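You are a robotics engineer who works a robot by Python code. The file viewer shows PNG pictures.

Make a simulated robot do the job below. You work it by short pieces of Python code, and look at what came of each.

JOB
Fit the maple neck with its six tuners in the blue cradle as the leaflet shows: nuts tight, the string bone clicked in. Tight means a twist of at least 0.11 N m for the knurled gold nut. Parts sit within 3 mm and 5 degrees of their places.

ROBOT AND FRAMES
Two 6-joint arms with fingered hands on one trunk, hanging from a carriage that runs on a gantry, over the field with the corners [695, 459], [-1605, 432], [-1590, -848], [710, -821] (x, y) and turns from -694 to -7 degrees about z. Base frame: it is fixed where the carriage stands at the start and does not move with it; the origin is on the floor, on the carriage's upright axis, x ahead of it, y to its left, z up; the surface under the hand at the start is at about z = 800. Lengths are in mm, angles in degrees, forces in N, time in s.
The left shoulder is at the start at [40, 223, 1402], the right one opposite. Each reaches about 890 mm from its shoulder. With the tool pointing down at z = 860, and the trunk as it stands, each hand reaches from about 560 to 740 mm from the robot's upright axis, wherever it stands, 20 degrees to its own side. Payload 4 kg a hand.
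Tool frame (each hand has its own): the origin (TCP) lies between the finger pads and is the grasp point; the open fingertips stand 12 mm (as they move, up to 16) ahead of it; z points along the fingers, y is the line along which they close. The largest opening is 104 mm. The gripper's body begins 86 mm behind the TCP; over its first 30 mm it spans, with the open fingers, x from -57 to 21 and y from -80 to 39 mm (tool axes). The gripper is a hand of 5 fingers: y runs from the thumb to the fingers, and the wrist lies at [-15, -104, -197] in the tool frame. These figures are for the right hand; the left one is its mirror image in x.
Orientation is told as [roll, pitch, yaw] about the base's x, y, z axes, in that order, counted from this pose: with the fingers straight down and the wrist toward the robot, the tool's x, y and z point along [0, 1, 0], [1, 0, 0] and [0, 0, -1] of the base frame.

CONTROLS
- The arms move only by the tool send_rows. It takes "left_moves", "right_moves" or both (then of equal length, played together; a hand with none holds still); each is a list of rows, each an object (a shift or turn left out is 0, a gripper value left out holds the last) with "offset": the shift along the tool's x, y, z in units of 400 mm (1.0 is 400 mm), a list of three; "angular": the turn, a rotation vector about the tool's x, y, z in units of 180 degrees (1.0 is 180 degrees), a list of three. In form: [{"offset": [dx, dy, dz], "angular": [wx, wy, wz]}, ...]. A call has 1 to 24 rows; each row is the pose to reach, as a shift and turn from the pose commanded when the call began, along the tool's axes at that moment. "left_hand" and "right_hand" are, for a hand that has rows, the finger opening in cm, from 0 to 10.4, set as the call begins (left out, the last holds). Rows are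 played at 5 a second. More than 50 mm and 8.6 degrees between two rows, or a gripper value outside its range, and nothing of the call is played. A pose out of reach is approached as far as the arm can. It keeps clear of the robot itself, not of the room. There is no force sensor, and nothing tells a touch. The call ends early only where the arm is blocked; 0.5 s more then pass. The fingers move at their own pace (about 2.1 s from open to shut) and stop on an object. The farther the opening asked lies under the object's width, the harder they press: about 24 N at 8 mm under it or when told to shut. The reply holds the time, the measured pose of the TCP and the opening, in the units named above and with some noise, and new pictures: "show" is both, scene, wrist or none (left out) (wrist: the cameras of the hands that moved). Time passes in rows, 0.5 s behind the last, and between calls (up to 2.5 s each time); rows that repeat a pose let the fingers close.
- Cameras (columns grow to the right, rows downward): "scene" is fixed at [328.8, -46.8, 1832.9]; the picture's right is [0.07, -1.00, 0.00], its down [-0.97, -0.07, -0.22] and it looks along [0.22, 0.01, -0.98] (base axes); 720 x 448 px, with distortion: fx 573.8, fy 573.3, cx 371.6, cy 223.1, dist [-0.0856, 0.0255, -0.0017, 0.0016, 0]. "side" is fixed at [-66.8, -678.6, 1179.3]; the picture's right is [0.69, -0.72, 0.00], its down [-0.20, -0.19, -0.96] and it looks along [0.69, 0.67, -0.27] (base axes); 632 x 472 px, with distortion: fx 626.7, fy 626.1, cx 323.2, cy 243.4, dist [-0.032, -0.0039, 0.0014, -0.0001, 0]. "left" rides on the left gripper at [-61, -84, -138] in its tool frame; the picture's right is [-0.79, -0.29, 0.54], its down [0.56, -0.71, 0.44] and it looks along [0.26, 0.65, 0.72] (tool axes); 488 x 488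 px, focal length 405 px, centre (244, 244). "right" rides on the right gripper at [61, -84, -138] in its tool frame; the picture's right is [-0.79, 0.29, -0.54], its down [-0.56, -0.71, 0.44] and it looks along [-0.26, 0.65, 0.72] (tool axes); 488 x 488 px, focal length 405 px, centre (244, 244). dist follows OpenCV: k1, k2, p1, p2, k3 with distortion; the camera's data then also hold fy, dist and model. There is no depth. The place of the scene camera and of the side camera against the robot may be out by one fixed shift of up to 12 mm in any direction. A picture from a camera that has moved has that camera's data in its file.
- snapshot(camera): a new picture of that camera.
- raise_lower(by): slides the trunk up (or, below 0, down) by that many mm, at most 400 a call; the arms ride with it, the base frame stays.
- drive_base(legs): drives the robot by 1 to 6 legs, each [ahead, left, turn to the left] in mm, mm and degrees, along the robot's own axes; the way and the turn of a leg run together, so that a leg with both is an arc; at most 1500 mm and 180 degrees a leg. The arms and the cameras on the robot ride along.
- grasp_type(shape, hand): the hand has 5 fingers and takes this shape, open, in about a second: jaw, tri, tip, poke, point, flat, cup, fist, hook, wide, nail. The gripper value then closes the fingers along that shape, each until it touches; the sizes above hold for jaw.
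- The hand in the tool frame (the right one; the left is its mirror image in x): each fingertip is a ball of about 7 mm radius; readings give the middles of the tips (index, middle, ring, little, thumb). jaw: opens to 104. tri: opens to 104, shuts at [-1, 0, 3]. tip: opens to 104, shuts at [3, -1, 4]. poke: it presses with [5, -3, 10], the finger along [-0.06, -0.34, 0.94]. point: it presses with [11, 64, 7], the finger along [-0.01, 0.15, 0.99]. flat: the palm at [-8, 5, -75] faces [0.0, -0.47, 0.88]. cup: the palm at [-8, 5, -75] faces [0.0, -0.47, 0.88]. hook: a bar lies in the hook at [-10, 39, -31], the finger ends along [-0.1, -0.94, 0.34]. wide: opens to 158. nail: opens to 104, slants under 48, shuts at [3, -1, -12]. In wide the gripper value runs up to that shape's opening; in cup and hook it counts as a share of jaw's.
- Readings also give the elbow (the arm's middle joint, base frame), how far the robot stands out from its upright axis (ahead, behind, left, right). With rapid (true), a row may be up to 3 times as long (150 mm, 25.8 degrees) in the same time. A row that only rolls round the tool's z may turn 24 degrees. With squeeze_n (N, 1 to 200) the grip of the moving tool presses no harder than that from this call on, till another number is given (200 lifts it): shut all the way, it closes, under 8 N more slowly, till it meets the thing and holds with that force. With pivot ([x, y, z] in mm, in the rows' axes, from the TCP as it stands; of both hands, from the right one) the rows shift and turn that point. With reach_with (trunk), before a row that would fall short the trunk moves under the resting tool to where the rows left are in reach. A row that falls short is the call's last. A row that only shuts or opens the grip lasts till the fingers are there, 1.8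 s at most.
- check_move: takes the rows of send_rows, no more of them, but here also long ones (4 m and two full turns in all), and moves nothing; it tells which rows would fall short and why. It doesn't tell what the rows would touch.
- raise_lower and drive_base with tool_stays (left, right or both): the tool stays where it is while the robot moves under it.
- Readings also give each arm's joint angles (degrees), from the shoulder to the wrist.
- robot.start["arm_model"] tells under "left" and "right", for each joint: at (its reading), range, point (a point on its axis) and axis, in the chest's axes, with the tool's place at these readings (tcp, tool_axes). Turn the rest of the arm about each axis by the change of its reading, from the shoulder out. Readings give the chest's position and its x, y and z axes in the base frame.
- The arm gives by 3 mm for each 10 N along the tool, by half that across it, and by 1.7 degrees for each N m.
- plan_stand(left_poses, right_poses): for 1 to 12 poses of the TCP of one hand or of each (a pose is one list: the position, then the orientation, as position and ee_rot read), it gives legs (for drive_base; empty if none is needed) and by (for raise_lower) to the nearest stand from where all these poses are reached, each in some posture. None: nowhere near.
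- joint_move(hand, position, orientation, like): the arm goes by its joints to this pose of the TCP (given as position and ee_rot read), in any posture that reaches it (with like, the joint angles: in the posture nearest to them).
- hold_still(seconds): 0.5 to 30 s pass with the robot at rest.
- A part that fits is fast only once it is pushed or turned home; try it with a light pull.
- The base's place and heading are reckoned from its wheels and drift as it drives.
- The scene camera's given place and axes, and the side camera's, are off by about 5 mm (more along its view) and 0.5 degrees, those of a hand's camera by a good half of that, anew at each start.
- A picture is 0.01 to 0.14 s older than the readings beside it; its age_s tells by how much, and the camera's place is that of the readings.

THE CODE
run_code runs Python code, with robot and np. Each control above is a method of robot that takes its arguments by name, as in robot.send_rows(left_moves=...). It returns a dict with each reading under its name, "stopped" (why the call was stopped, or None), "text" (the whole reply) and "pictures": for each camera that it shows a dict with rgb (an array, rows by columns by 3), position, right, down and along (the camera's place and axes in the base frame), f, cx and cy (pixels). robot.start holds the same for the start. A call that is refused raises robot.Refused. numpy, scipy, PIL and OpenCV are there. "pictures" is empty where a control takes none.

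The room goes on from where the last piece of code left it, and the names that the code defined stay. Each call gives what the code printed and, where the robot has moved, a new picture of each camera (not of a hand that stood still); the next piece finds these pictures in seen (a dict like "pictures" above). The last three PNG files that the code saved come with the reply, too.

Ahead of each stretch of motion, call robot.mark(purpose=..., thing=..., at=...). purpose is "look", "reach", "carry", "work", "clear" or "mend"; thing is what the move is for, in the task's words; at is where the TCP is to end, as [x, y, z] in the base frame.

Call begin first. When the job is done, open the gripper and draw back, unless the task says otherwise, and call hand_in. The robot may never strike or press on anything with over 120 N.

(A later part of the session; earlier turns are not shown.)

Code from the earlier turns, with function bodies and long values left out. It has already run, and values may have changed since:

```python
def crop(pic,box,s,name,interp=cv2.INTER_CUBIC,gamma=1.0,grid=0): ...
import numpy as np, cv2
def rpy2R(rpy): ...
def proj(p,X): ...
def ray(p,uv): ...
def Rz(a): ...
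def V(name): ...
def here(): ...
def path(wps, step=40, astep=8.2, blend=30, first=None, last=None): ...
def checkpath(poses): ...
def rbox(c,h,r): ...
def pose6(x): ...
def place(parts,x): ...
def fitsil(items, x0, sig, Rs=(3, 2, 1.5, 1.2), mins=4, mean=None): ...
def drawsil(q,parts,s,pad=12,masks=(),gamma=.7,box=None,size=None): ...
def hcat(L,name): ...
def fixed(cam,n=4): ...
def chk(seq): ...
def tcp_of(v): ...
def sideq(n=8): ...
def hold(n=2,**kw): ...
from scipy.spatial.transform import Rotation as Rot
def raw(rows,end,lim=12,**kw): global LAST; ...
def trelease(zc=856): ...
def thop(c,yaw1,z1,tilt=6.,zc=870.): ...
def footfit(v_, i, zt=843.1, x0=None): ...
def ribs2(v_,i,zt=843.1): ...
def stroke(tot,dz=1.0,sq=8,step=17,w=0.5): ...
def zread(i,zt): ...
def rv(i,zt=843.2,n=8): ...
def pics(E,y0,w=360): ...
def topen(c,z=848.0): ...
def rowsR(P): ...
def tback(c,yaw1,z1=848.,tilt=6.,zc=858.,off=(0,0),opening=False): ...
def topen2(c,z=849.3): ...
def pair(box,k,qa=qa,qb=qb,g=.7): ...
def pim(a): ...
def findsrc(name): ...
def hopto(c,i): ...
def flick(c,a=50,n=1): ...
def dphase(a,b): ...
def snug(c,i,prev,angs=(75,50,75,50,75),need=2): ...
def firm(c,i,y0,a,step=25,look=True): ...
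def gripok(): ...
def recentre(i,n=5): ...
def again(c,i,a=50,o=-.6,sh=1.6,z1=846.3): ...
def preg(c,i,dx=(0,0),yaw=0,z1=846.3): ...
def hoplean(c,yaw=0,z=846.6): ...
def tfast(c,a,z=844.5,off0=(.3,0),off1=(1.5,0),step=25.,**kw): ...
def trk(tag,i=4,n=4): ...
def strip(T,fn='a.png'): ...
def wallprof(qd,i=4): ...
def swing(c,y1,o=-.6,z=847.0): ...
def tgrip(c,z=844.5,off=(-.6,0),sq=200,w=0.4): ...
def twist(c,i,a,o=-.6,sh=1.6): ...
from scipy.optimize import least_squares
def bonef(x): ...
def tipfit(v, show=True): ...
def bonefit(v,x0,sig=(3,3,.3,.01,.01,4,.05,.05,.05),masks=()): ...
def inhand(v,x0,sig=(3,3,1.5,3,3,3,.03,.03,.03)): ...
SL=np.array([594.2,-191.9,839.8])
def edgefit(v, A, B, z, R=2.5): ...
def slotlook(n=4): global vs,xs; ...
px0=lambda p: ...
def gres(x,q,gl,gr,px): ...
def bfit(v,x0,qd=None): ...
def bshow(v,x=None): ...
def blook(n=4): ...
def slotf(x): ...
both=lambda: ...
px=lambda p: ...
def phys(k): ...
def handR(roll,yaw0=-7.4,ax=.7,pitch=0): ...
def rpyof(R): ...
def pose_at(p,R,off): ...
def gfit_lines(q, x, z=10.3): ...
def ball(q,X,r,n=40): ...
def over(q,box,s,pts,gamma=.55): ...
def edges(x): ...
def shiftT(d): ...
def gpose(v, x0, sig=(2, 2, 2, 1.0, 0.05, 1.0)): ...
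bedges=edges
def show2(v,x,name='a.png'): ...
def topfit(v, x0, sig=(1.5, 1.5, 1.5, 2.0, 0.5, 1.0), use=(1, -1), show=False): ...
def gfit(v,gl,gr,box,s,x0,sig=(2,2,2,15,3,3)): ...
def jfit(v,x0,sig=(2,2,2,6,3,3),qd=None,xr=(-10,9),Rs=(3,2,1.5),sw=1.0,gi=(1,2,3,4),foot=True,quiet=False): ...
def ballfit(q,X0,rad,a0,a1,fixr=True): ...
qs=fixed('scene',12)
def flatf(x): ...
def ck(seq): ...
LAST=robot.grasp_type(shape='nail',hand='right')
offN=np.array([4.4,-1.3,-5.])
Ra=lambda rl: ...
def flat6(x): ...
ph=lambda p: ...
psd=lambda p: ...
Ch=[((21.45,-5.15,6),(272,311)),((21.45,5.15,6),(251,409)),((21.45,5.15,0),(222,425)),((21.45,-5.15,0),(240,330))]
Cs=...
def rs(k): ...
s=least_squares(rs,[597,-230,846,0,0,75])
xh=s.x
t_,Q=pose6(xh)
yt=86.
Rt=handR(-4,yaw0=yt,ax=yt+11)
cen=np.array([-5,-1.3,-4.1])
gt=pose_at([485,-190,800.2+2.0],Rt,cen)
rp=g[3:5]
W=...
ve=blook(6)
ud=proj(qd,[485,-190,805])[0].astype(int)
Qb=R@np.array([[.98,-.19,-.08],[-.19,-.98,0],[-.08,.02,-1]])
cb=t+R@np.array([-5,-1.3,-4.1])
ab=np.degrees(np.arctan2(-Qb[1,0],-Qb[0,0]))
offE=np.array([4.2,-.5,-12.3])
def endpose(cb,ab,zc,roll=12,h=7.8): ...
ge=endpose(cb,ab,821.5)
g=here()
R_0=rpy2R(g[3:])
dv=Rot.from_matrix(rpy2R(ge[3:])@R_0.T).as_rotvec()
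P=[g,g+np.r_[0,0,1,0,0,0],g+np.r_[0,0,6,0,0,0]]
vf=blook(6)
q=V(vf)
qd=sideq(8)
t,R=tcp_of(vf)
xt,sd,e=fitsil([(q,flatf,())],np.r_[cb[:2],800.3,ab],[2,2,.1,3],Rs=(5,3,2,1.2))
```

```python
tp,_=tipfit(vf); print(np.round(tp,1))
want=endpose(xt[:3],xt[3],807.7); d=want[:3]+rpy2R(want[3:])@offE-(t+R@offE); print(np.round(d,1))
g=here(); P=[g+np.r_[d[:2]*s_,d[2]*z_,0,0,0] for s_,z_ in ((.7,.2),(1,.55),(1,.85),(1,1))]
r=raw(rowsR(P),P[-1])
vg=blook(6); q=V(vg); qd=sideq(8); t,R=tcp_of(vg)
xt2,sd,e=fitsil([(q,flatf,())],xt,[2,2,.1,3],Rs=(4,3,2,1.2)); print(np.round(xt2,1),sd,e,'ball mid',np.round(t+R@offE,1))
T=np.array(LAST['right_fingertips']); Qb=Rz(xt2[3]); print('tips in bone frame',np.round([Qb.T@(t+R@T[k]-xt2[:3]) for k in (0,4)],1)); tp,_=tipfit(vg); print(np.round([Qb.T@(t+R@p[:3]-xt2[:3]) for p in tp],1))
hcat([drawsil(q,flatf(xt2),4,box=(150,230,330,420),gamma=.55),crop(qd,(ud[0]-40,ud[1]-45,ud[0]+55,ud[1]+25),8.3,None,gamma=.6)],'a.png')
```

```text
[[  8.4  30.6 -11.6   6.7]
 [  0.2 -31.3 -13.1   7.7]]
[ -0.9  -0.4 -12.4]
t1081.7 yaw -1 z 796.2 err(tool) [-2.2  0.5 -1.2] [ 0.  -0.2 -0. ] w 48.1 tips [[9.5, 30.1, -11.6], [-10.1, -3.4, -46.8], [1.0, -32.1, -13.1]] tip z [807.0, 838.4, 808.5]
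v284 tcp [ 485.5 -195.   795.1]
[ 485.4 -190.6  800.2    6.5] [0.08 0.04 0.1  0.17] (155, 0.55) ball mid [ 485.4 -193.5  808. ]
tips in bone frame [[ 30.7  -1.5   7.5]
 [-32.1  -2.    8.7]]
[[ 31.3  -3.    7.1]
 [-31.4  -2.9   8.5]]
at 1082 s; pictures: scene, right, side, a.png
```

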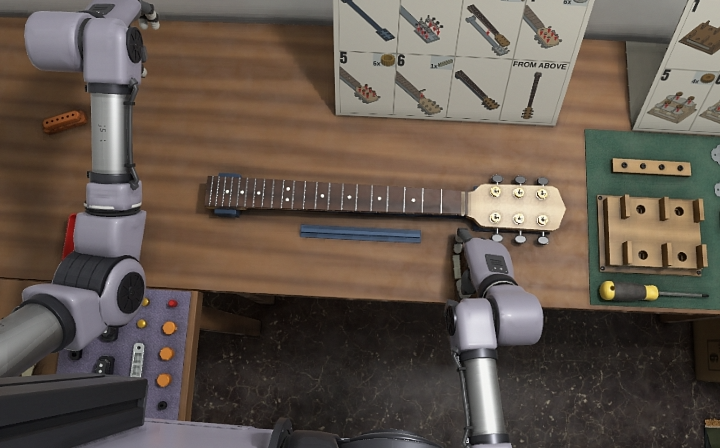

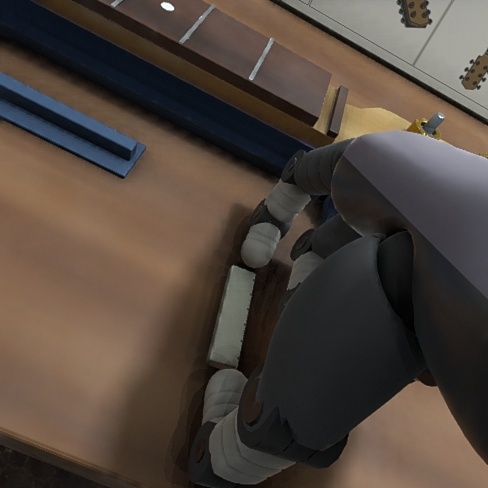

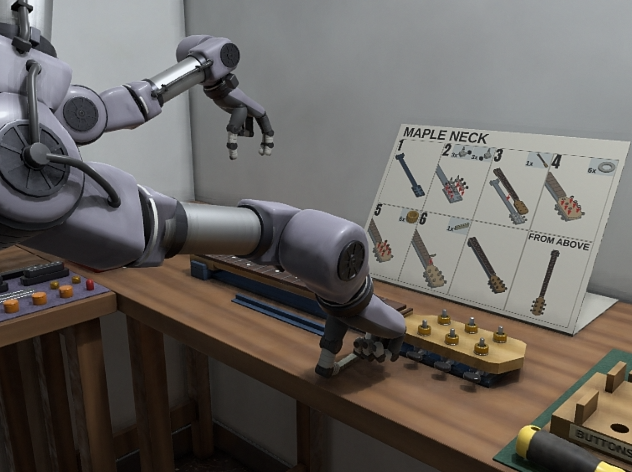

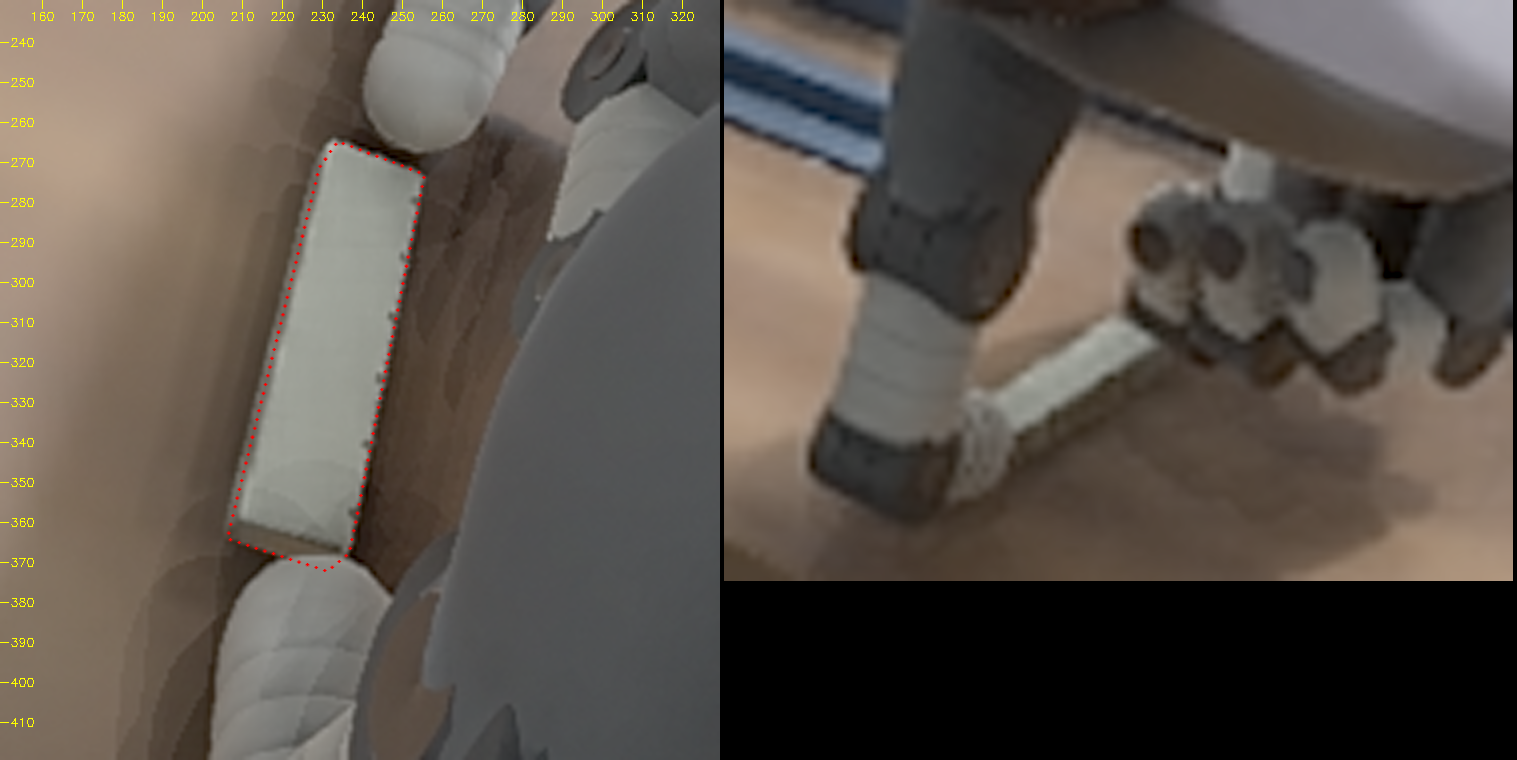

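```python
g=here()+np.r_[-.1,1.0,0,0,0,-.6]; r=raw(rowsR([g]),g)
vh=blook(4); q=V(vh); t,R=tcp_of(vh); xt3,sd,e=fitsil([(q,flatf,())],xt2,[2,2,.1,3],Rs=(4,3,2,1.2)); Qb=Rz(xt3[3]); tp,_=tipfit(vh); tb=np.array([Qb.T@(t+R@p[:3]-xt3[:3]) for p in tp]); print(np.round(xt3,1),np.round(tb,1))
if np.all(np.abs(tb[:,1]+1.9)<1.1) and tb[0,2]<8.2:
    r=hold(1,right_hand=0,squeeze_n=5)
    vi=blook(6); q=V(vi); qd=sideq(8)
    hcat([drawsil(q,flatf(xt3),4,box=(150,230,330,420),gamma=.55),crop(qd,(ud[0]-40,ud[1]-45,ud[0]+55,ud[1]+25),8.3,None,gamma=.6)],'a.png')
```

```text
t1082.2 yaw -1 z 796.2 err(tool) [-1.3  0.4 -1.1] [ 0.  -0.3  0.2] w 48.0 tips [[9.5, 30.1, -11.6], [-10.1, -3.4, -46.8], [1.0, -32.1, -13.1]] tip z [807.3, 838.7, 808.8]
v285 tcp [ 484.6 -194.7  794.9]
[ 484.2 -190.9  800.2    6.6] [[ 31.6  -2.6   7. ]
 [-31.   -2.1   8.4]]
t1083.3 yaw -1 z 796.2 err(tool) [-1.1  0.4 -1.2] [ 0.  -0.3  0.2] w 38.3 tips [[8.5, 25.1, -11.7], [-10.1, -3.2, -49.1], [-1.0, -26.6, -13.6]] tip z [807.3, 840.8, 808.7]
v286 tcp [ 484.6 -194.5  794.7]
at 1083 s; pictures: scene, right, side, a.png
```

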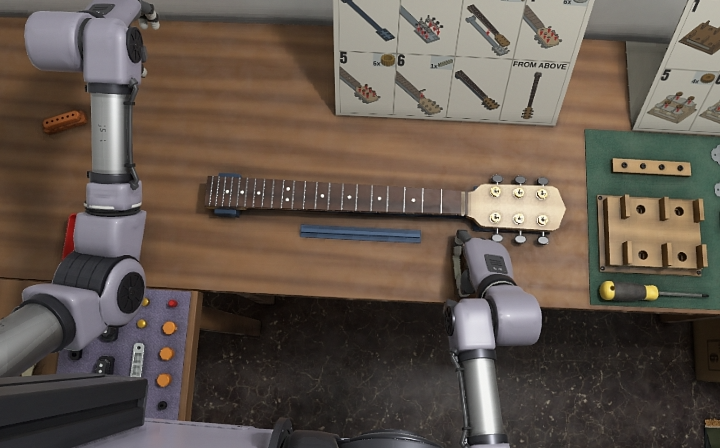

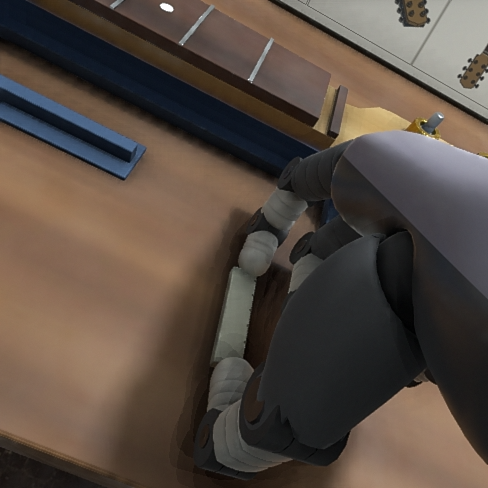

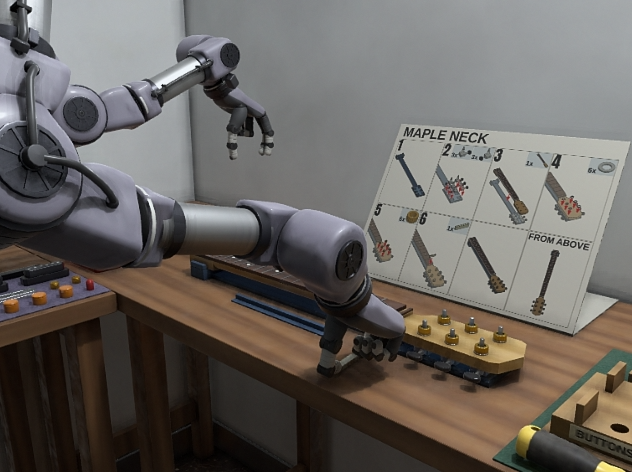

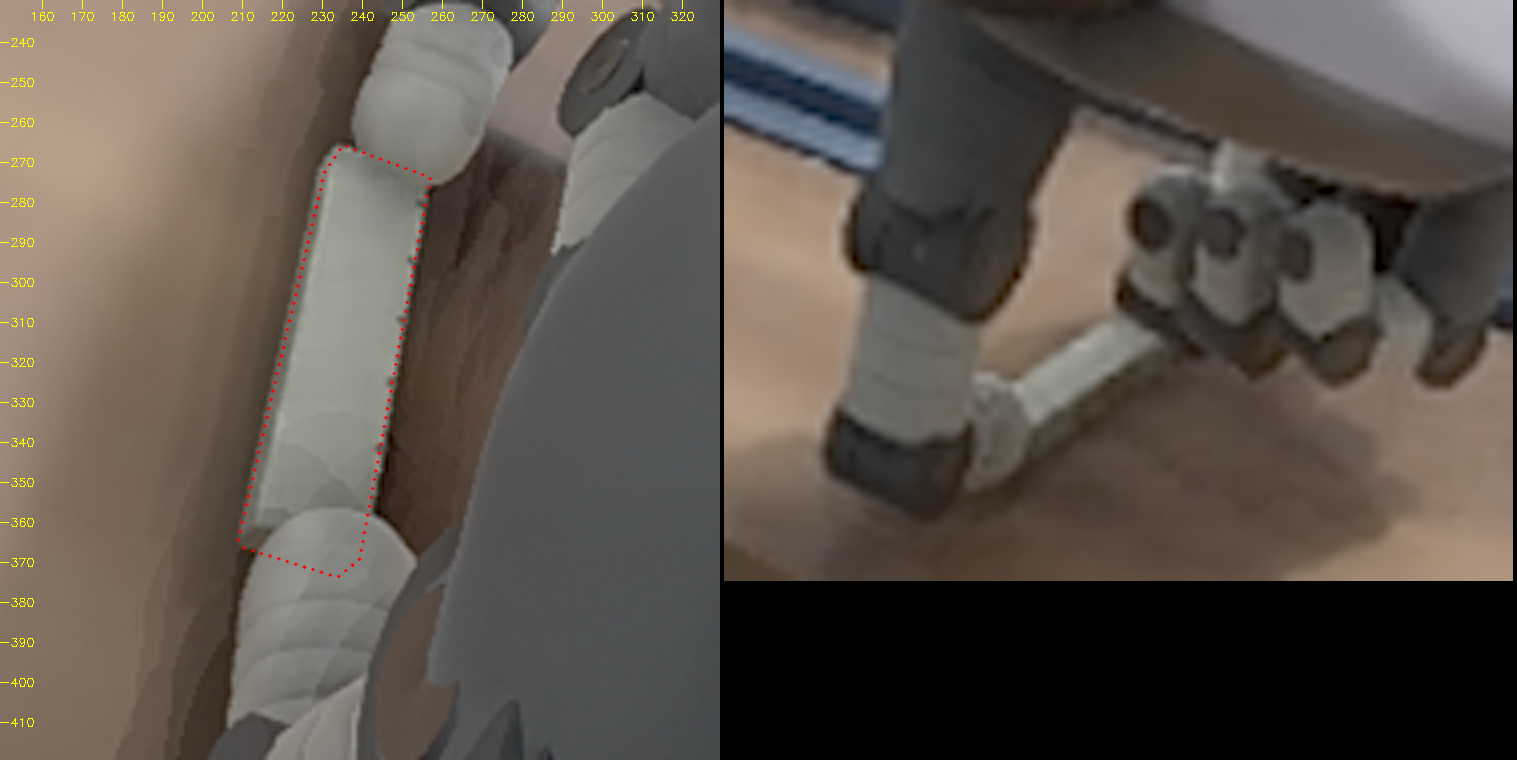

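```python
q=V(vi); t,R=tcp_of(vi); T=np.array(LAST['right_fingertips'])
mk=[ball(q,t+R@T[0],7.6,24)[:-1],ball(q,t+R@T[4],8.8,24)[:-1]]
xt4,sd,e=fitsil([(q,flatf,())],xt3,[1,1,.1,2],Rs=(3,2,1.2)); print(np.round(xt4,2),e)
Qf=Rz(xt4[3])@Rot.from_euler('x',90,degrees=True).as_matrix(); foot=xt4[:3]+Rz(xt4[3])@[0,5.15,3]
QH=R.T@Qf; TH=R.T@(foot-t); print(np.round(QH,3),np.round(TH,1))
def bonepose(low,tilt,yaw=.7,pitch=0):
    # hand pose that puts the middle of the bone's low foot edge at `low`, its top leaning `tilt` toward the head
    Q=Rz(yaw)@Rot.from_euler('y',pitch,degrees=True).as_matrix()@Rot.from_euler('x',tilt,degrees=True).as_matrix(); Rh=Q@QH.T
    return np.r_[np.array(low,float)-Q@[0,-3,0]-Rh@TH,rpyof(Rh)]
g1=bonepose([594.3,-194.9,849+1.6],14); print(np.round(g1,1))
g=here(); R_0=rpy2R(g[3:]); dv=Rot.from_matrix(rpy2R(g1[3:])@R_0.T).as_rotvec(); print(np.degrees(np.linalg.norm(dv)))
lowT=TH+QH@[0,-3,0]; a0=g[:3]+R_0@lowT; a1=g1[:3]+rpy2R(g1[3:])@lowT
P=[]
for fx,z,s_ in ((0,806,0),(0,814,.02),(.01,827,.08),(.05,843,.17),(.14,858,.27),(.3,868,.37),(.48,872,.47),(.66,872,.57),(.8,870,.67),(.9,866.5,.77),(.96,862,.86),(.99,857.5,.94),(1,853.5,.99),(1,a1[2],1)):
    P.append(pose_at(np.r_[a0[:2]+(a1[:2]-a0[:2])*fx,z],Rot.from_rotvec(dv*s_).as_matrix()@R_0,lowT))
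print(checkpath(P),robot.check_move(right_moves=rowsR(P))['text'][:22])
for p in P:
    Rp=rpy2R(p[3:]); print(np.round(p[:3]),'cam',np.round(p[:3]+Rp@[61,-84,-138]),'index DIP',np.round(p[:3]+Rp@[11,45,-17]),'thumb IP',np.round(p[:3]+Rp@[0,-49,-23]))
```

```text
[ 484.14 -190.89  800.2     6.2 ] (125, 0.47)
[[ 0.13  0.21 -0.97]
 [ 0.99 -0.03  0.13]
 [ 0.   -0.98 -0.21]] [10.2 -1.4 -6.4]
[ 594.5 -202.3  857.8  -63.7   -7.    -2.6]
76.0850183715438
(True, np.float64(17.6)) every row is in reach

[ 485. -194.  801.] cam [ 406. -160.  951.] index DIP [ 530. -188.  818.] thumb IP [ 436. -197.  824.]
[ 485. -194.  809.] cam [ 406. -157.  958.] index DIP [ 530. -187.  826.] thumb IP [ 436. -197.  833.]
[ 486. -194.  823.] cam [ 406. -145.  968.] index DIP [ 531. -187.  840.] thumb IP [ 437. -195.  846.]
[ 490. -195.  840.] cam [ 410. -128.  977.] index DIP [ 536. -186.  856.] thumb IP [ 441. -193.  863.]
[ 500. -197.  856.] cam [ 419. -112.  983.] index DIP [ 546. -185.  871.] thumb IP [ 451. -191.  878.]
[ 518. -198.  867.] cam [437. -97. 981.] index DIP [ 563. -186.  882.] thumb IP [ 469. -189.  888.]
[ 538. -200.  873.] cam [457. -84. 971.] index DIP [ 583. -186.  886.] thumb IP [ 488. -188.  892.]
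[ 557. -202.  874.] cam [477. -73. 956.] index DIP [ 603. -186.  885.] thumb IP [ 508. -187.  891.]
[ 573. -203.  873.] cam [493. -64. 937.] index DIP [ 618. -186.  883.] thumb IP [ 524. -185.  888.]
[ 584. -203.  871.] cam [504. -56. 915.] index DIP [ 629. -186.  879.] thumb IP [ 535. -184.  883.]
[ 590. -203.  868.] cam [511. -52. 893.] index DIP [ 636. -185.  874.] thumb IP [ 541. -182.  876.]
[ 593. -203.  864.] cam [516. -49. 873.] index DIP [ 639. -185.  868.] thumb IP [ 544. -181.  870.]
[ 594. -202.  861.] cam [517. -48. 859.] index DIP [ 640. -184.  864.] thumb IP [ 546. -180.  865.]
[ 594. -202.  858.] cam [517. -48. 854.] index DIP [ 640. -184.  861.] thumb IP [ 546. -179.  862.]
at 1083 s; pictures: scene, side
```

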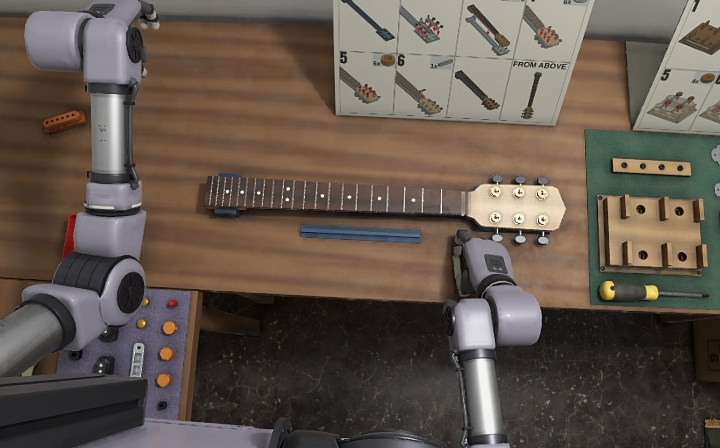

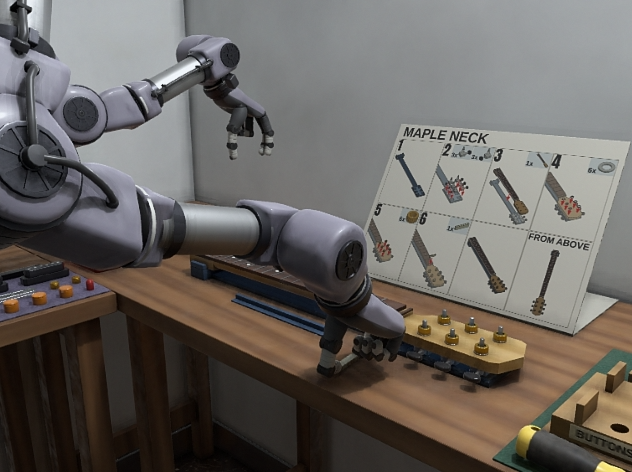

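```python
robot.mark(purpose='carry',thing='string bone',at=[float(a) for a in P[-1][:3]])
r=raw(rowsR(P),P[-1])
def xof(Q,foot):
    # pose6 parameters of a bone with axes Q
    s=least_squares(lambda k:(pose6(np.r_[0,0,0,k])[1]-Q).ravel(),[10,0,0]); return np.r_[foot,s.x,42.9,6,10.3]
def three(v,x,name='a.png',n=12):
    global qd,qs
    q=V(v); qd=sideq(n); qs=fixed('scene',n); u=proj(qd,SL+[0,0,6])[0].astype(int); us=proj(qs,SL+[0,0,4])[0].astype(int); out=[]
    for draw in (0,1):
        ims=[]
        for q_,b,s in ((q,(190,235,290,405),4.2),(qd,(u[0]-24,u[1]-24,u[0]+22,u[1]+24),14.8),(qs,(us[0]-12,us[1]-22,us[0]+14,us[1]+22),16.2)):
            ims.append(over(q_,b,s,[((255,0,0),proj(q_,bedges(x)))] if draw else [],gamma=.6))
        hcat(ims,'b.png' if draw else name)
vj=blook(6); t,R=tcp_of(vj); xj=xof(R@QH,t+R@TH); print(np.round(xj,1),'low',np.round(t+R@lowT,1)); three(vj,xj)
```

```text
t1086.6 yaw -3 z 857.8 err(tool) [ 1.5  0.5 -1.7] [-0.1  0.2  0. ] w 27.5 tips [[7.6, 17.2, -11.7], [-10.3, -3.7, -46.5], [1.2, -21.5, -12.6]] tip z [856.2, 884.9, 857.6]
v287 tcp [ 593.9 -203.7  855.3]
[ 593.7 -193.4  848.9   14.1    0.4    0.5   42.9    6.    10.3] low [ 593.7 -196.3  848.2]
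at 1088 s; pictures: scene, right, side, a.png, b.png
```

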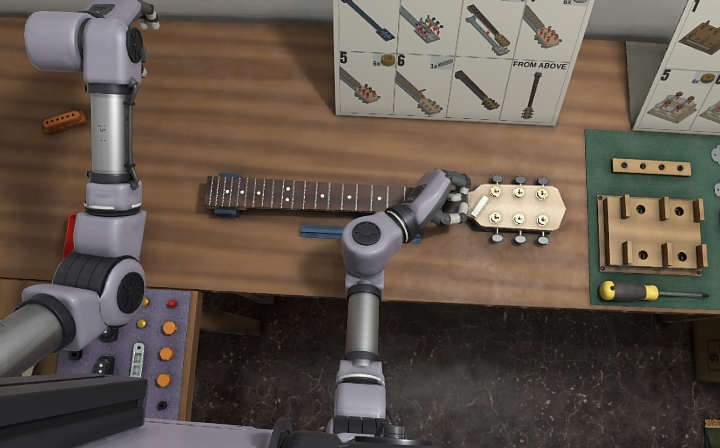

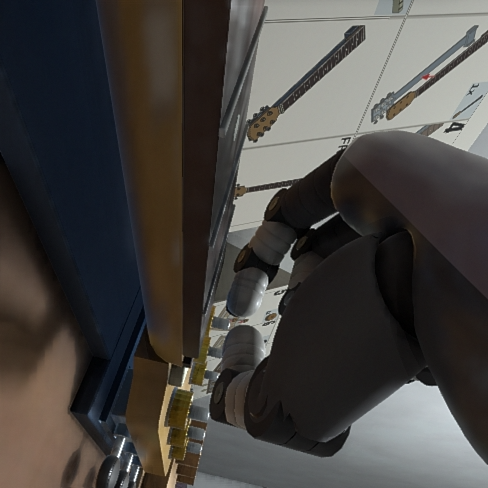

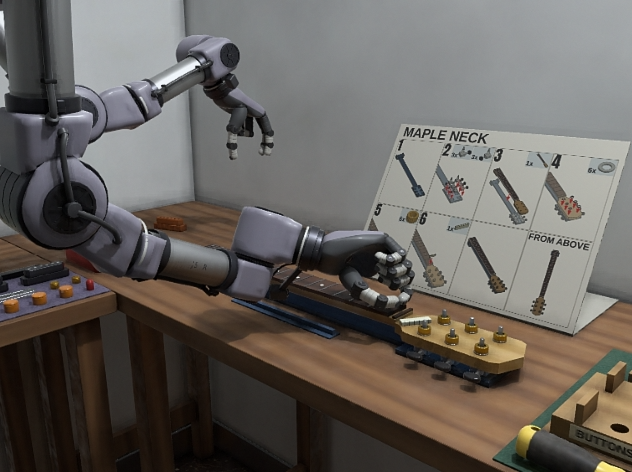

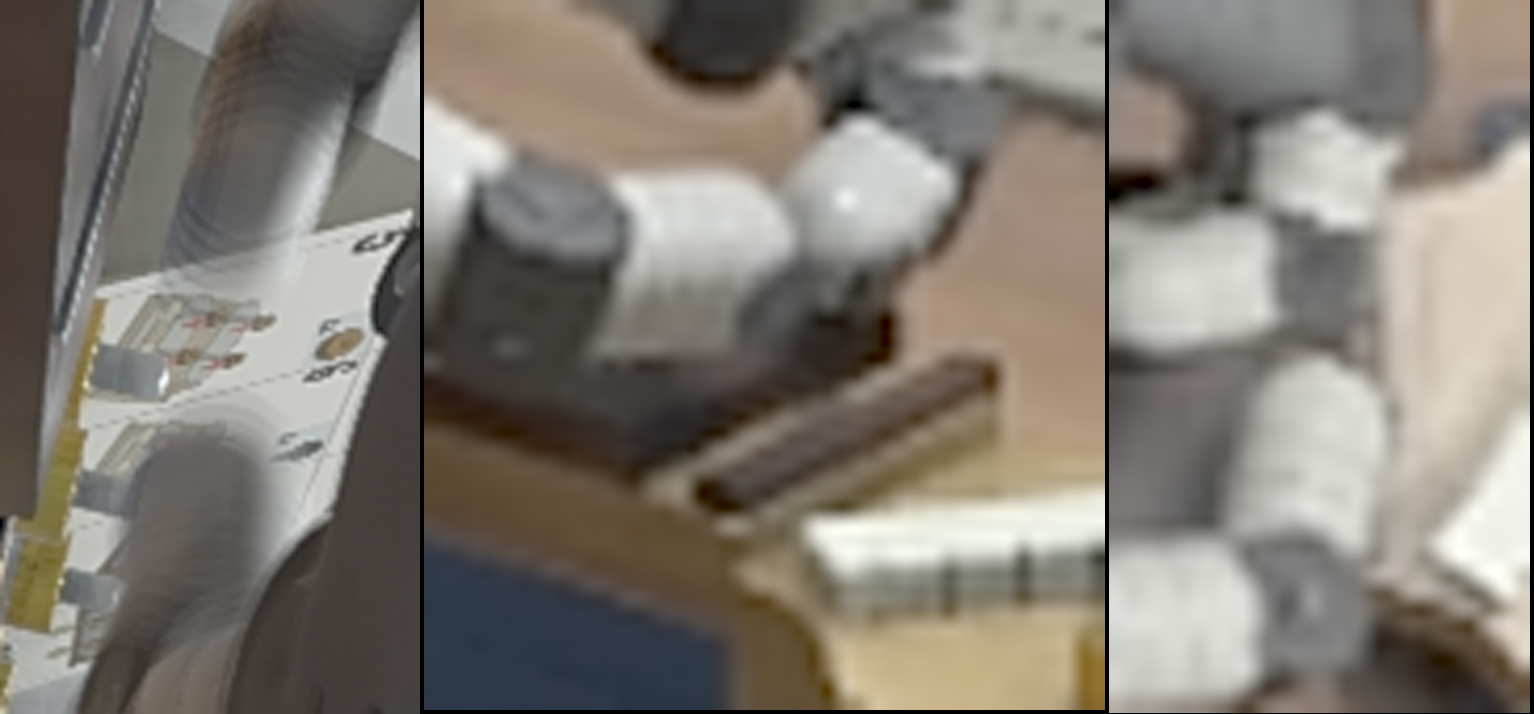

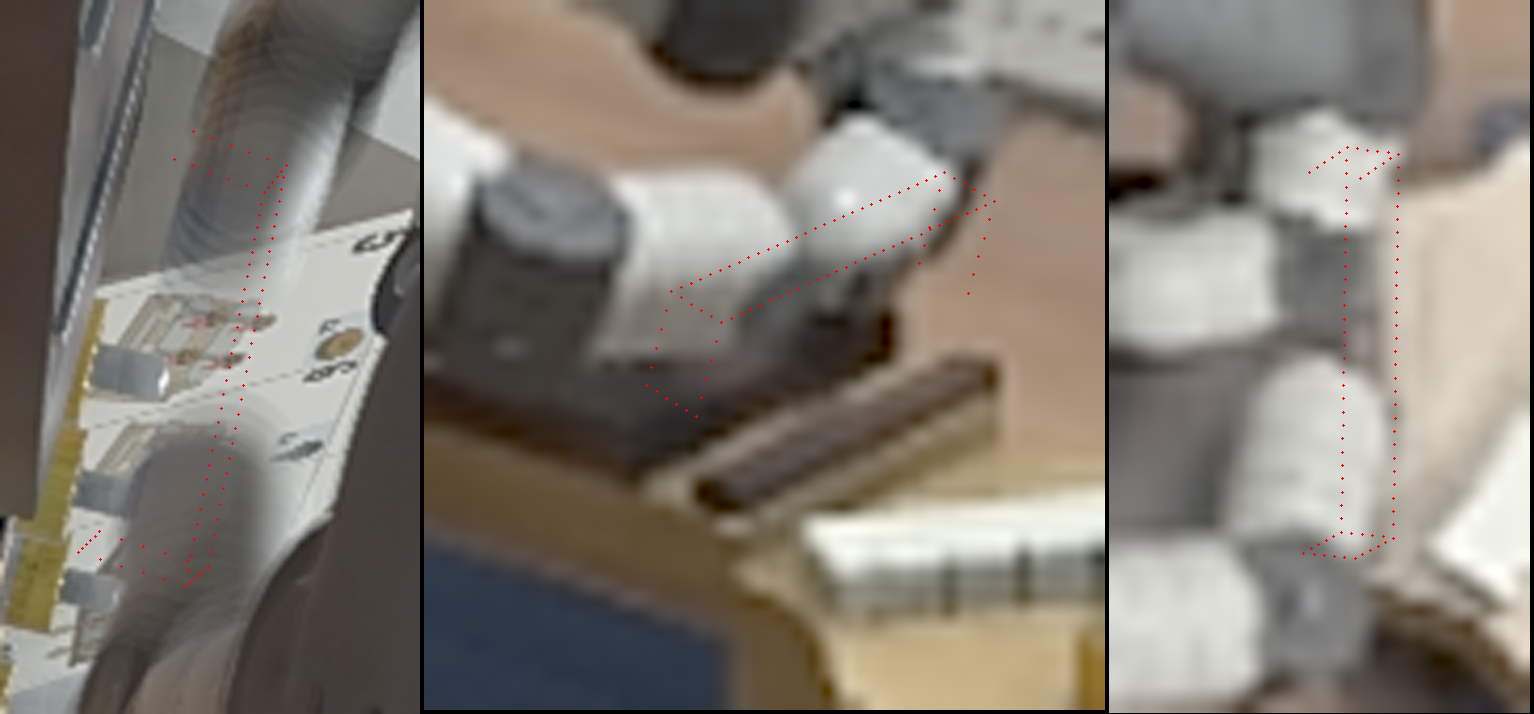

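```python
qs=fixed('scene',12); qd=sideq(12); u=proj(qs,[600,-230,840])[0].astype(int); ud=proj(qd,[600,-230,840])[0].astype(int)
best=None
for a0 in (-48,-40,-32):
  for c0 in ((589,-221),(591,-223),(587,-219)):
    x,sd,e=fitsil([(qs,flatf,()),(qd,flatf,())],np.r_[c0,833.9,a0],[4,4,.1,10],Rs=(5,3,2,1.5))
    if best is None or e[0]*e[1]>best[2][0]*best[2][1]: best=(x,sd,e)
xf=best[0]; print(np.round(xf,1),best[1],best[2])
hcat([drawsil(qs,flatf(xf),12,box=(u[0]-30,u[1]-28,u[0]+34,u[1]+32)),drawsil(qd,flatf(xf),12,box=(ud[0]-32,ud[1]-24,ud[0]+32,ud[1]+24))],'a.png')
print(LAST['text'])
for yw in (-60,-80,-101,-115,130,170):
    print(yw,chk([np.r_[594,-215,880,0,0,5],np.r_[594,-200,860,0,0,yw/2],np.r_[594,-190,841,0,0,yw]])[:330])
```

```text
[ 590.7 -221.7  833.8  -32.4] [0.26 0.19 0.09 0.73] (130, 0.81)
clock: 1086.6
left_position: [784.1, 350.1, 996.6]
left_ee_rot: [-0.1, 0.0, 0.8]
left_gripper_width: 70.2
left_shape: tri
left_fingertips: [[-8.8, 42.0, 4.1], [10.3, 41.5, 2.8], [25.5, -7.4, -55.8], [42.0, -9.8, -62.6], [0.5, -43.8, 3.4]]
left_joint angles: [25.5, -11.7, 0.0, 88.1, -12.2, -76.6, 1.1]
left_elbow: [385.5, 311.3, 1094.3]
right_position: [596.2, -203.0, 855.7]
right_ee_rot: [-63.8, -6.8, -2.6]
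right_gripper_width: 27.5
right_shape: nail
right_fingertips: [[7.6, 17.2, -11.7], [-10.3, -3.7, -46.5], [-25.8, -7.8, -56.3], [-41.4, -10.1, -61.8], [1.2, -21.5, -12.6]]
right_joint angles: [-7.9, -4.8, 0.0, 73.1, -94.5, -49.6, 40.8]
right_elbow: [194.4, -38.7, 1043.0]
right joints allow a turn about the tool's z of: [80.0, -170.0]
trunk travel left (down, up): [-561.0, 239.0]
robot x, y, heading: [172.3, 154.6, -0.1]
stands out: [683.0, 94.0, 289.0, 358.0]
chest position: [171.8, 156.6, 1387.5]
chest axes: [[1.0, 0.0012, 0.0001], [-0.0012, 1.0, 0.0], [-0.0001, 0.0, 1.0]]
-60 every row is in reach
-80 every row is in reach
-101 every row is in reach
-115 every row is in reach
130 every row is in reach
170 right hand would fall short: row 3 (row 3: joint 5 at its end (1 is at the shoulder); short by 9.0 mm and 41.0 degrees; no clear posture reaches the last pose from here; it does with the tool turned by [-3.0, -15.0, 0.0] degrees about the base axes; with reach_with the robot looks for a place from which the rows are in reach)
at 1088 s; pictures: scene, side, a.png
```

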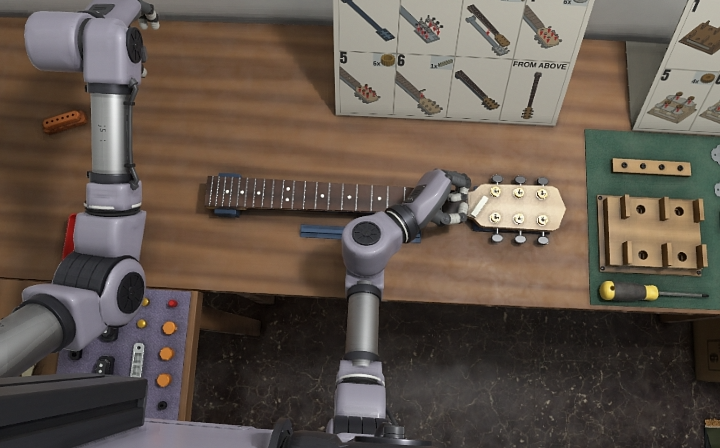

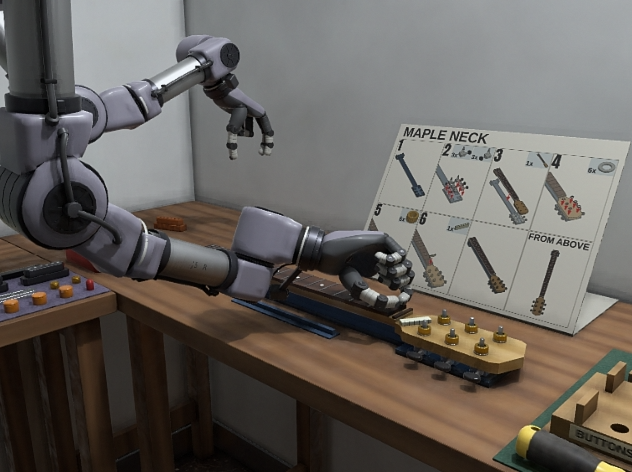

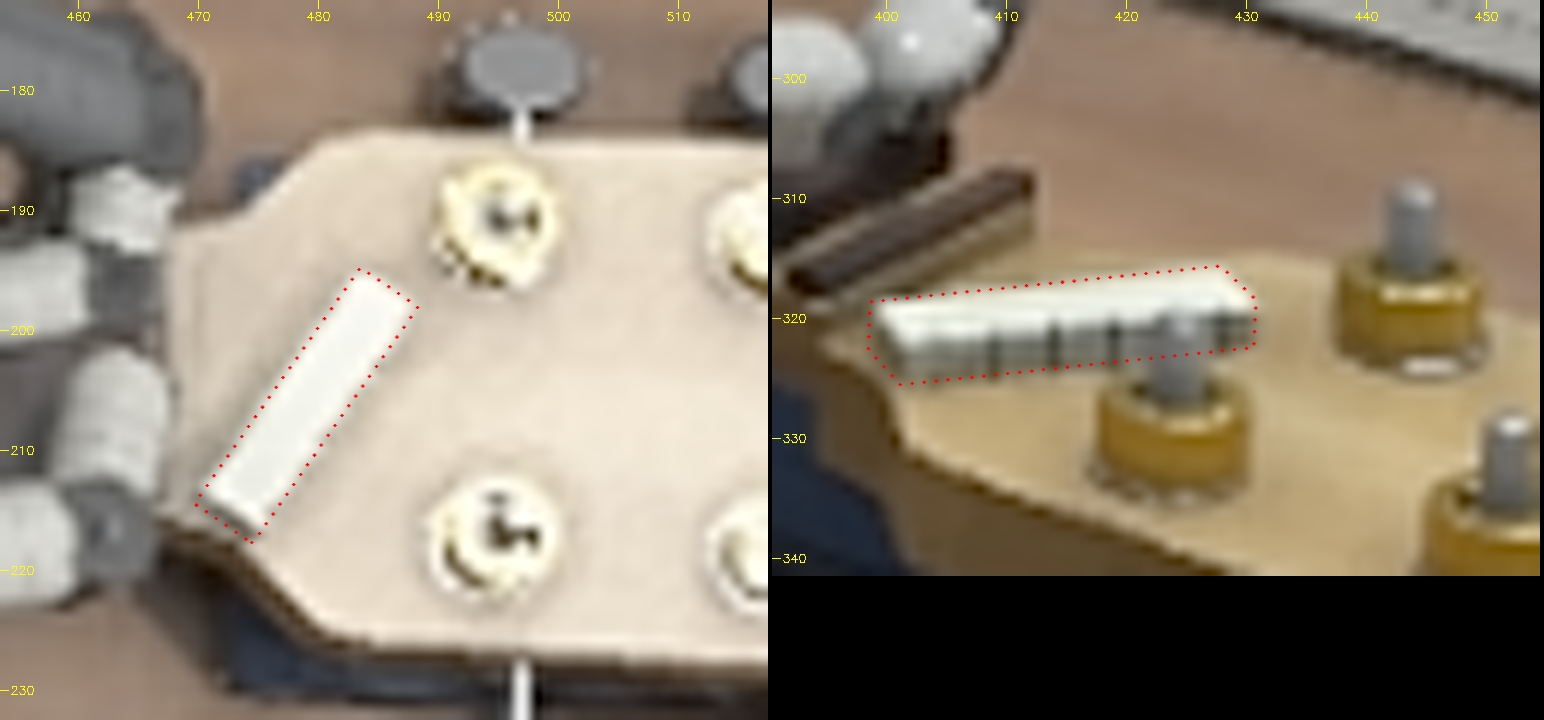

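```python
ya=8.; offN=np.array([4.4,-1.3,-5.]); Ra=lambda rl: handR(rl,yaw0=ya,ax=ya+11)
PA=np.array([590.4,-221.6]); ge=pose_at(np.r_[PA,851.5],Ra(-3),offN); g=here(); R_0=rpy2R(g[3:]); dv=Rot.from_matrix(Ra(-3)@R_0.T).as_rotvec(); print(np.degrees(np.linalg.norm(dv)))
a0=g[:3]+R_0@offN; print(a0)
P=[pose_at(np.r_[a0[:2]+(PA-a0[:2])*u_,z],Rot.from_rotvec(dv*s_).as_matrix()@R_0,offN) for s_,u_,z in ((.05,0,861),(.17,.05,864),(.3,.15,866),(.43,.3,866),(.56,.47,865),(.69,.65,863),(.82,.81,860.5),(.93,.93,857),(.99,.99,853.5),(1,1,851))]
print(checkpath(P))
robot.mark(purpose='mend',thing='string bone',at=[float(ge[0]),float(ge[1]),831.])
r=raw(rowsR(P),P[-1],right_hand=2.6)
va=blook(6); q=V(va); qd=sideq(8); t,R=tcp_of(va)
xa,sd,e=fitsil([(q,flatf,())],xf,[2,2,.1,3],Rs=(5,3,2,1.2)); print(np.round(xa,1),sd,e,'pinch',np.round(t+R@offN,1))
hcat([drawsil(q,flatf(xa),4,box=(150,240,330,420),gamma=.6),crop(qd,(385,275,460,345),10.3,None,gamma=.6)],'a.png')
```

```text
62.592132160029486
[ 593.68 -195.84  855.89]
(True, np.float64(17.9))
t1090.0 yaw 8 z 846.2 err(tool) [-1.4 -0.  -1.2] [ 0.   0.1 -0. ] w 25.1 tips [[7.7, 20.5, -12.7], [-9.9, -2.5, -46.4], [0.2, -21.0, -12.7]] tip z [857.6, 891.9, 857.6]
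v288 tcp [ 593.  -226.6  844.8]
[ 591.5 -222.2  833.8  -32.6] [0.08 0.05 0.1  0.15] (119, 0.85) pinch [ 591.  -222.2  849.6]
at 1090 s; pictures: scene, right, side, a.png
```

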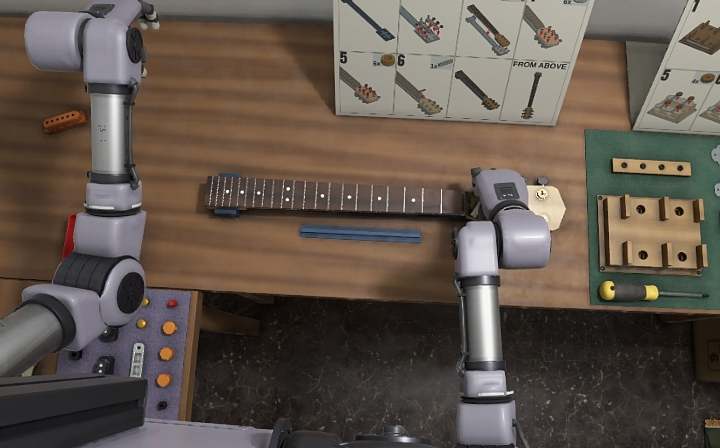

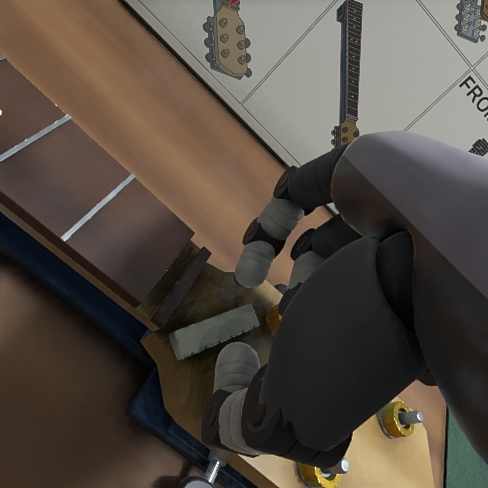

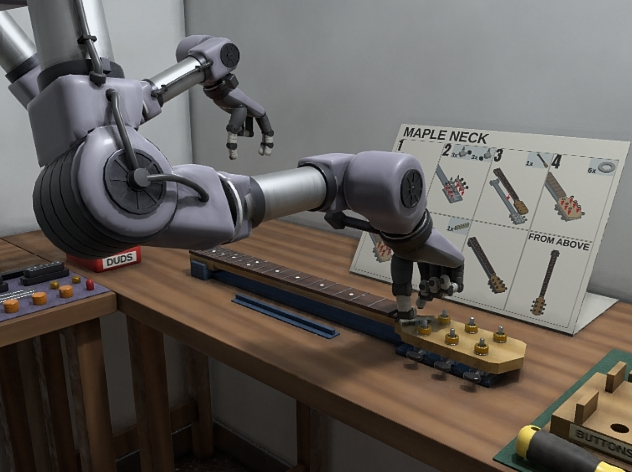

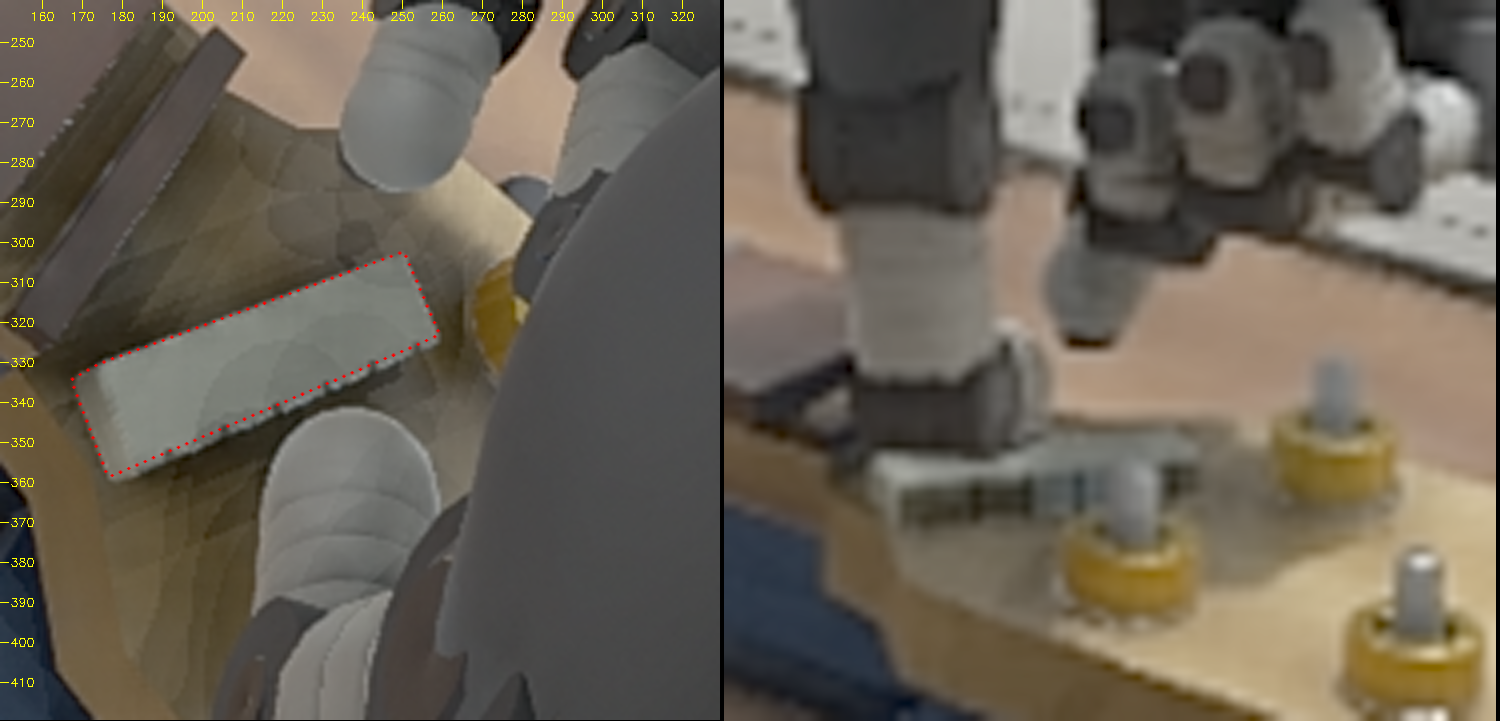

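```python
g=here(); P=[g+np.r_[.2,.2,dz,0,0,0] for dz in (-3,-8,-12.5,-15,-15.9)]
r=raw(rowsR(P),P[-1])
vb=blook(6); q=V(vb); qd=sideq(8); t,R=tcp_of(vb)
xa2,sd,e=fitsil([(q,flatf,())],xa,[2,2,.1,3]); print(np.round(xa2,1),sd,e,'pinch',np.round(t+R@offN,1))
hcat([drawsil(q,flatf(xa2),4,box=(150,220,330,400),gamma=.55),crop(qd,(385,275,460,345),10.3,None,gamma=.6)],'a.png')
```

```text
t1091.1 yaw 8 z 830.3 err(tool) [-0.1  1.2 -1.2] [ 0. -0. -0.] w 25.4 tips [[8.5, 18.6, -12.6], [-9.9, -2.5, -46.4], [0.2, -21.0, -12.7]] tip z [841.5, 876.0, 841.7]
v289 tcp [ 593.6 -226.1  830.3]
[ 592.3 -222.7  833.8  -32.3] [0.08 0.05 0.1  0.14] (124, 0.81) pinch [ 591.6 -221.7  835.1]
at 1091 s; pictures: scene, right, side, a.png
```

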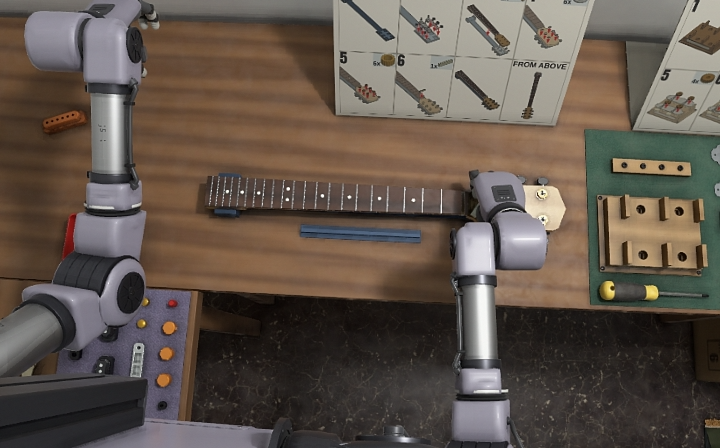

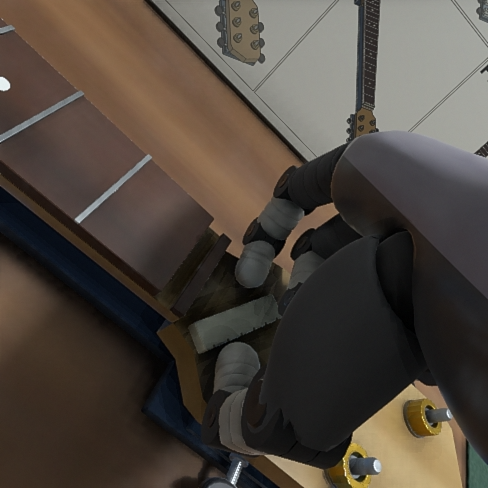

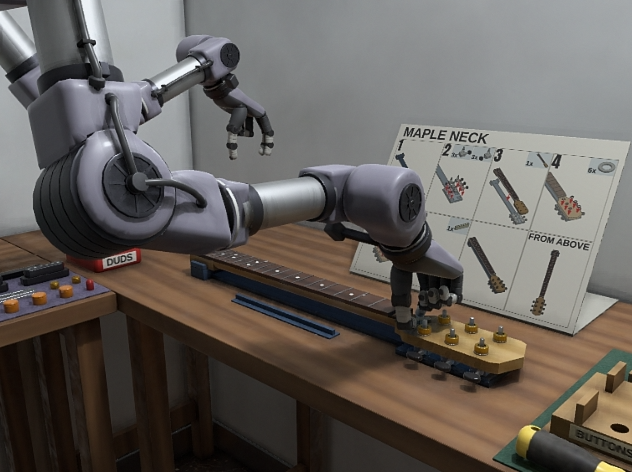

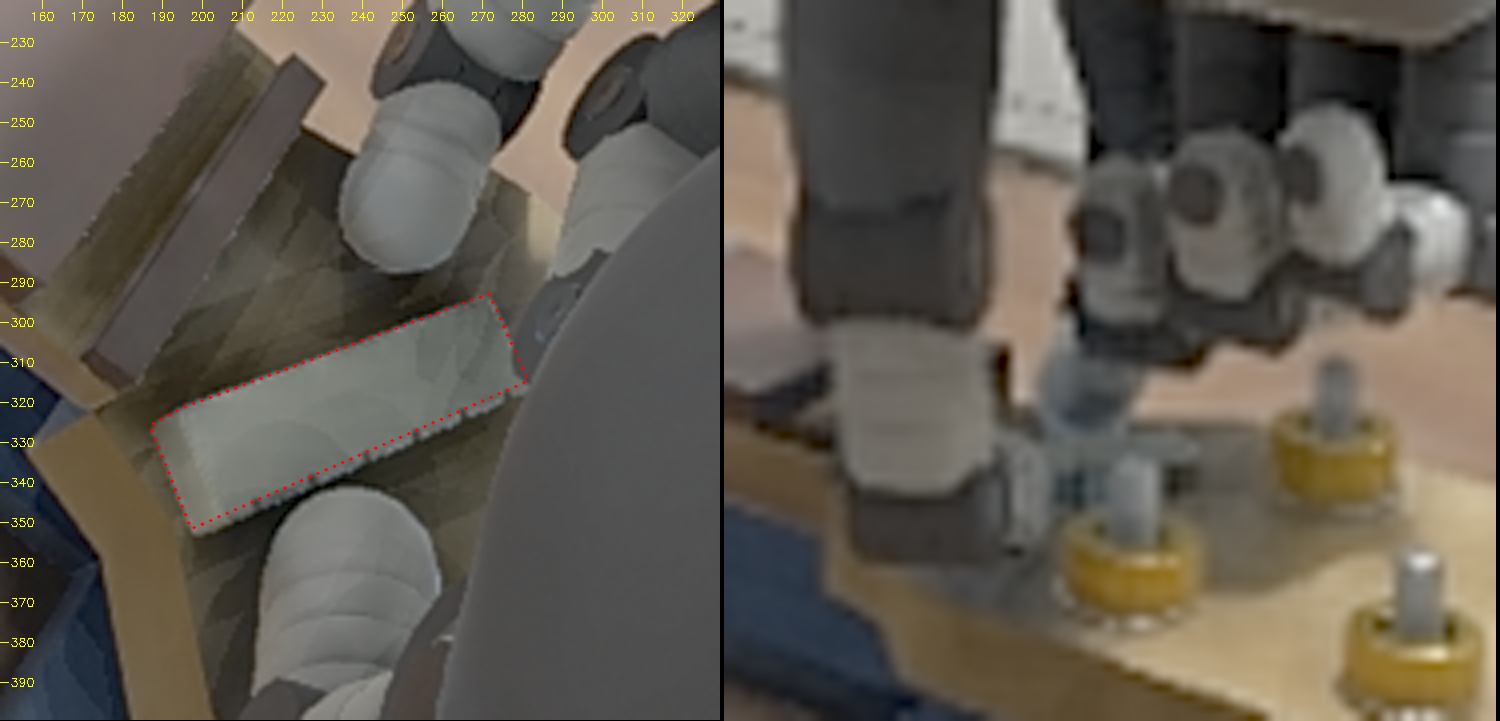

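```python
g=here()+np.r_[0,0,-.7,0,0,0]; r=raw(rowsR([g]*5),g,right_hand=0,squeeze_n=5)
vc=blook(6); q=V(vc); qd=sideq(8); t,R=tcp_of(vc)
hcat([crop(q,(150,220,330,400),4,None,gamma=.55,grid=10),crop(qd,(385,275,460,345),10.3,None,gamma=.6)],'a.png')
```

```text
t1092.6 yaw 8 z 829.6 err(tool) [-0.4  1.5 -0.5] [ 0. -0. -0.] w 3.6 tips [[6.0, 6.4, -12.2], [-10.1, -4.1, -47.5], [0.6, -12.6, -13.1]] tip z [841.1, 877.1, 842.1]
v290 tcp [ 594.  -226.3  830.3]
at 1093 s; pictures: scene, right, side, a.png
```

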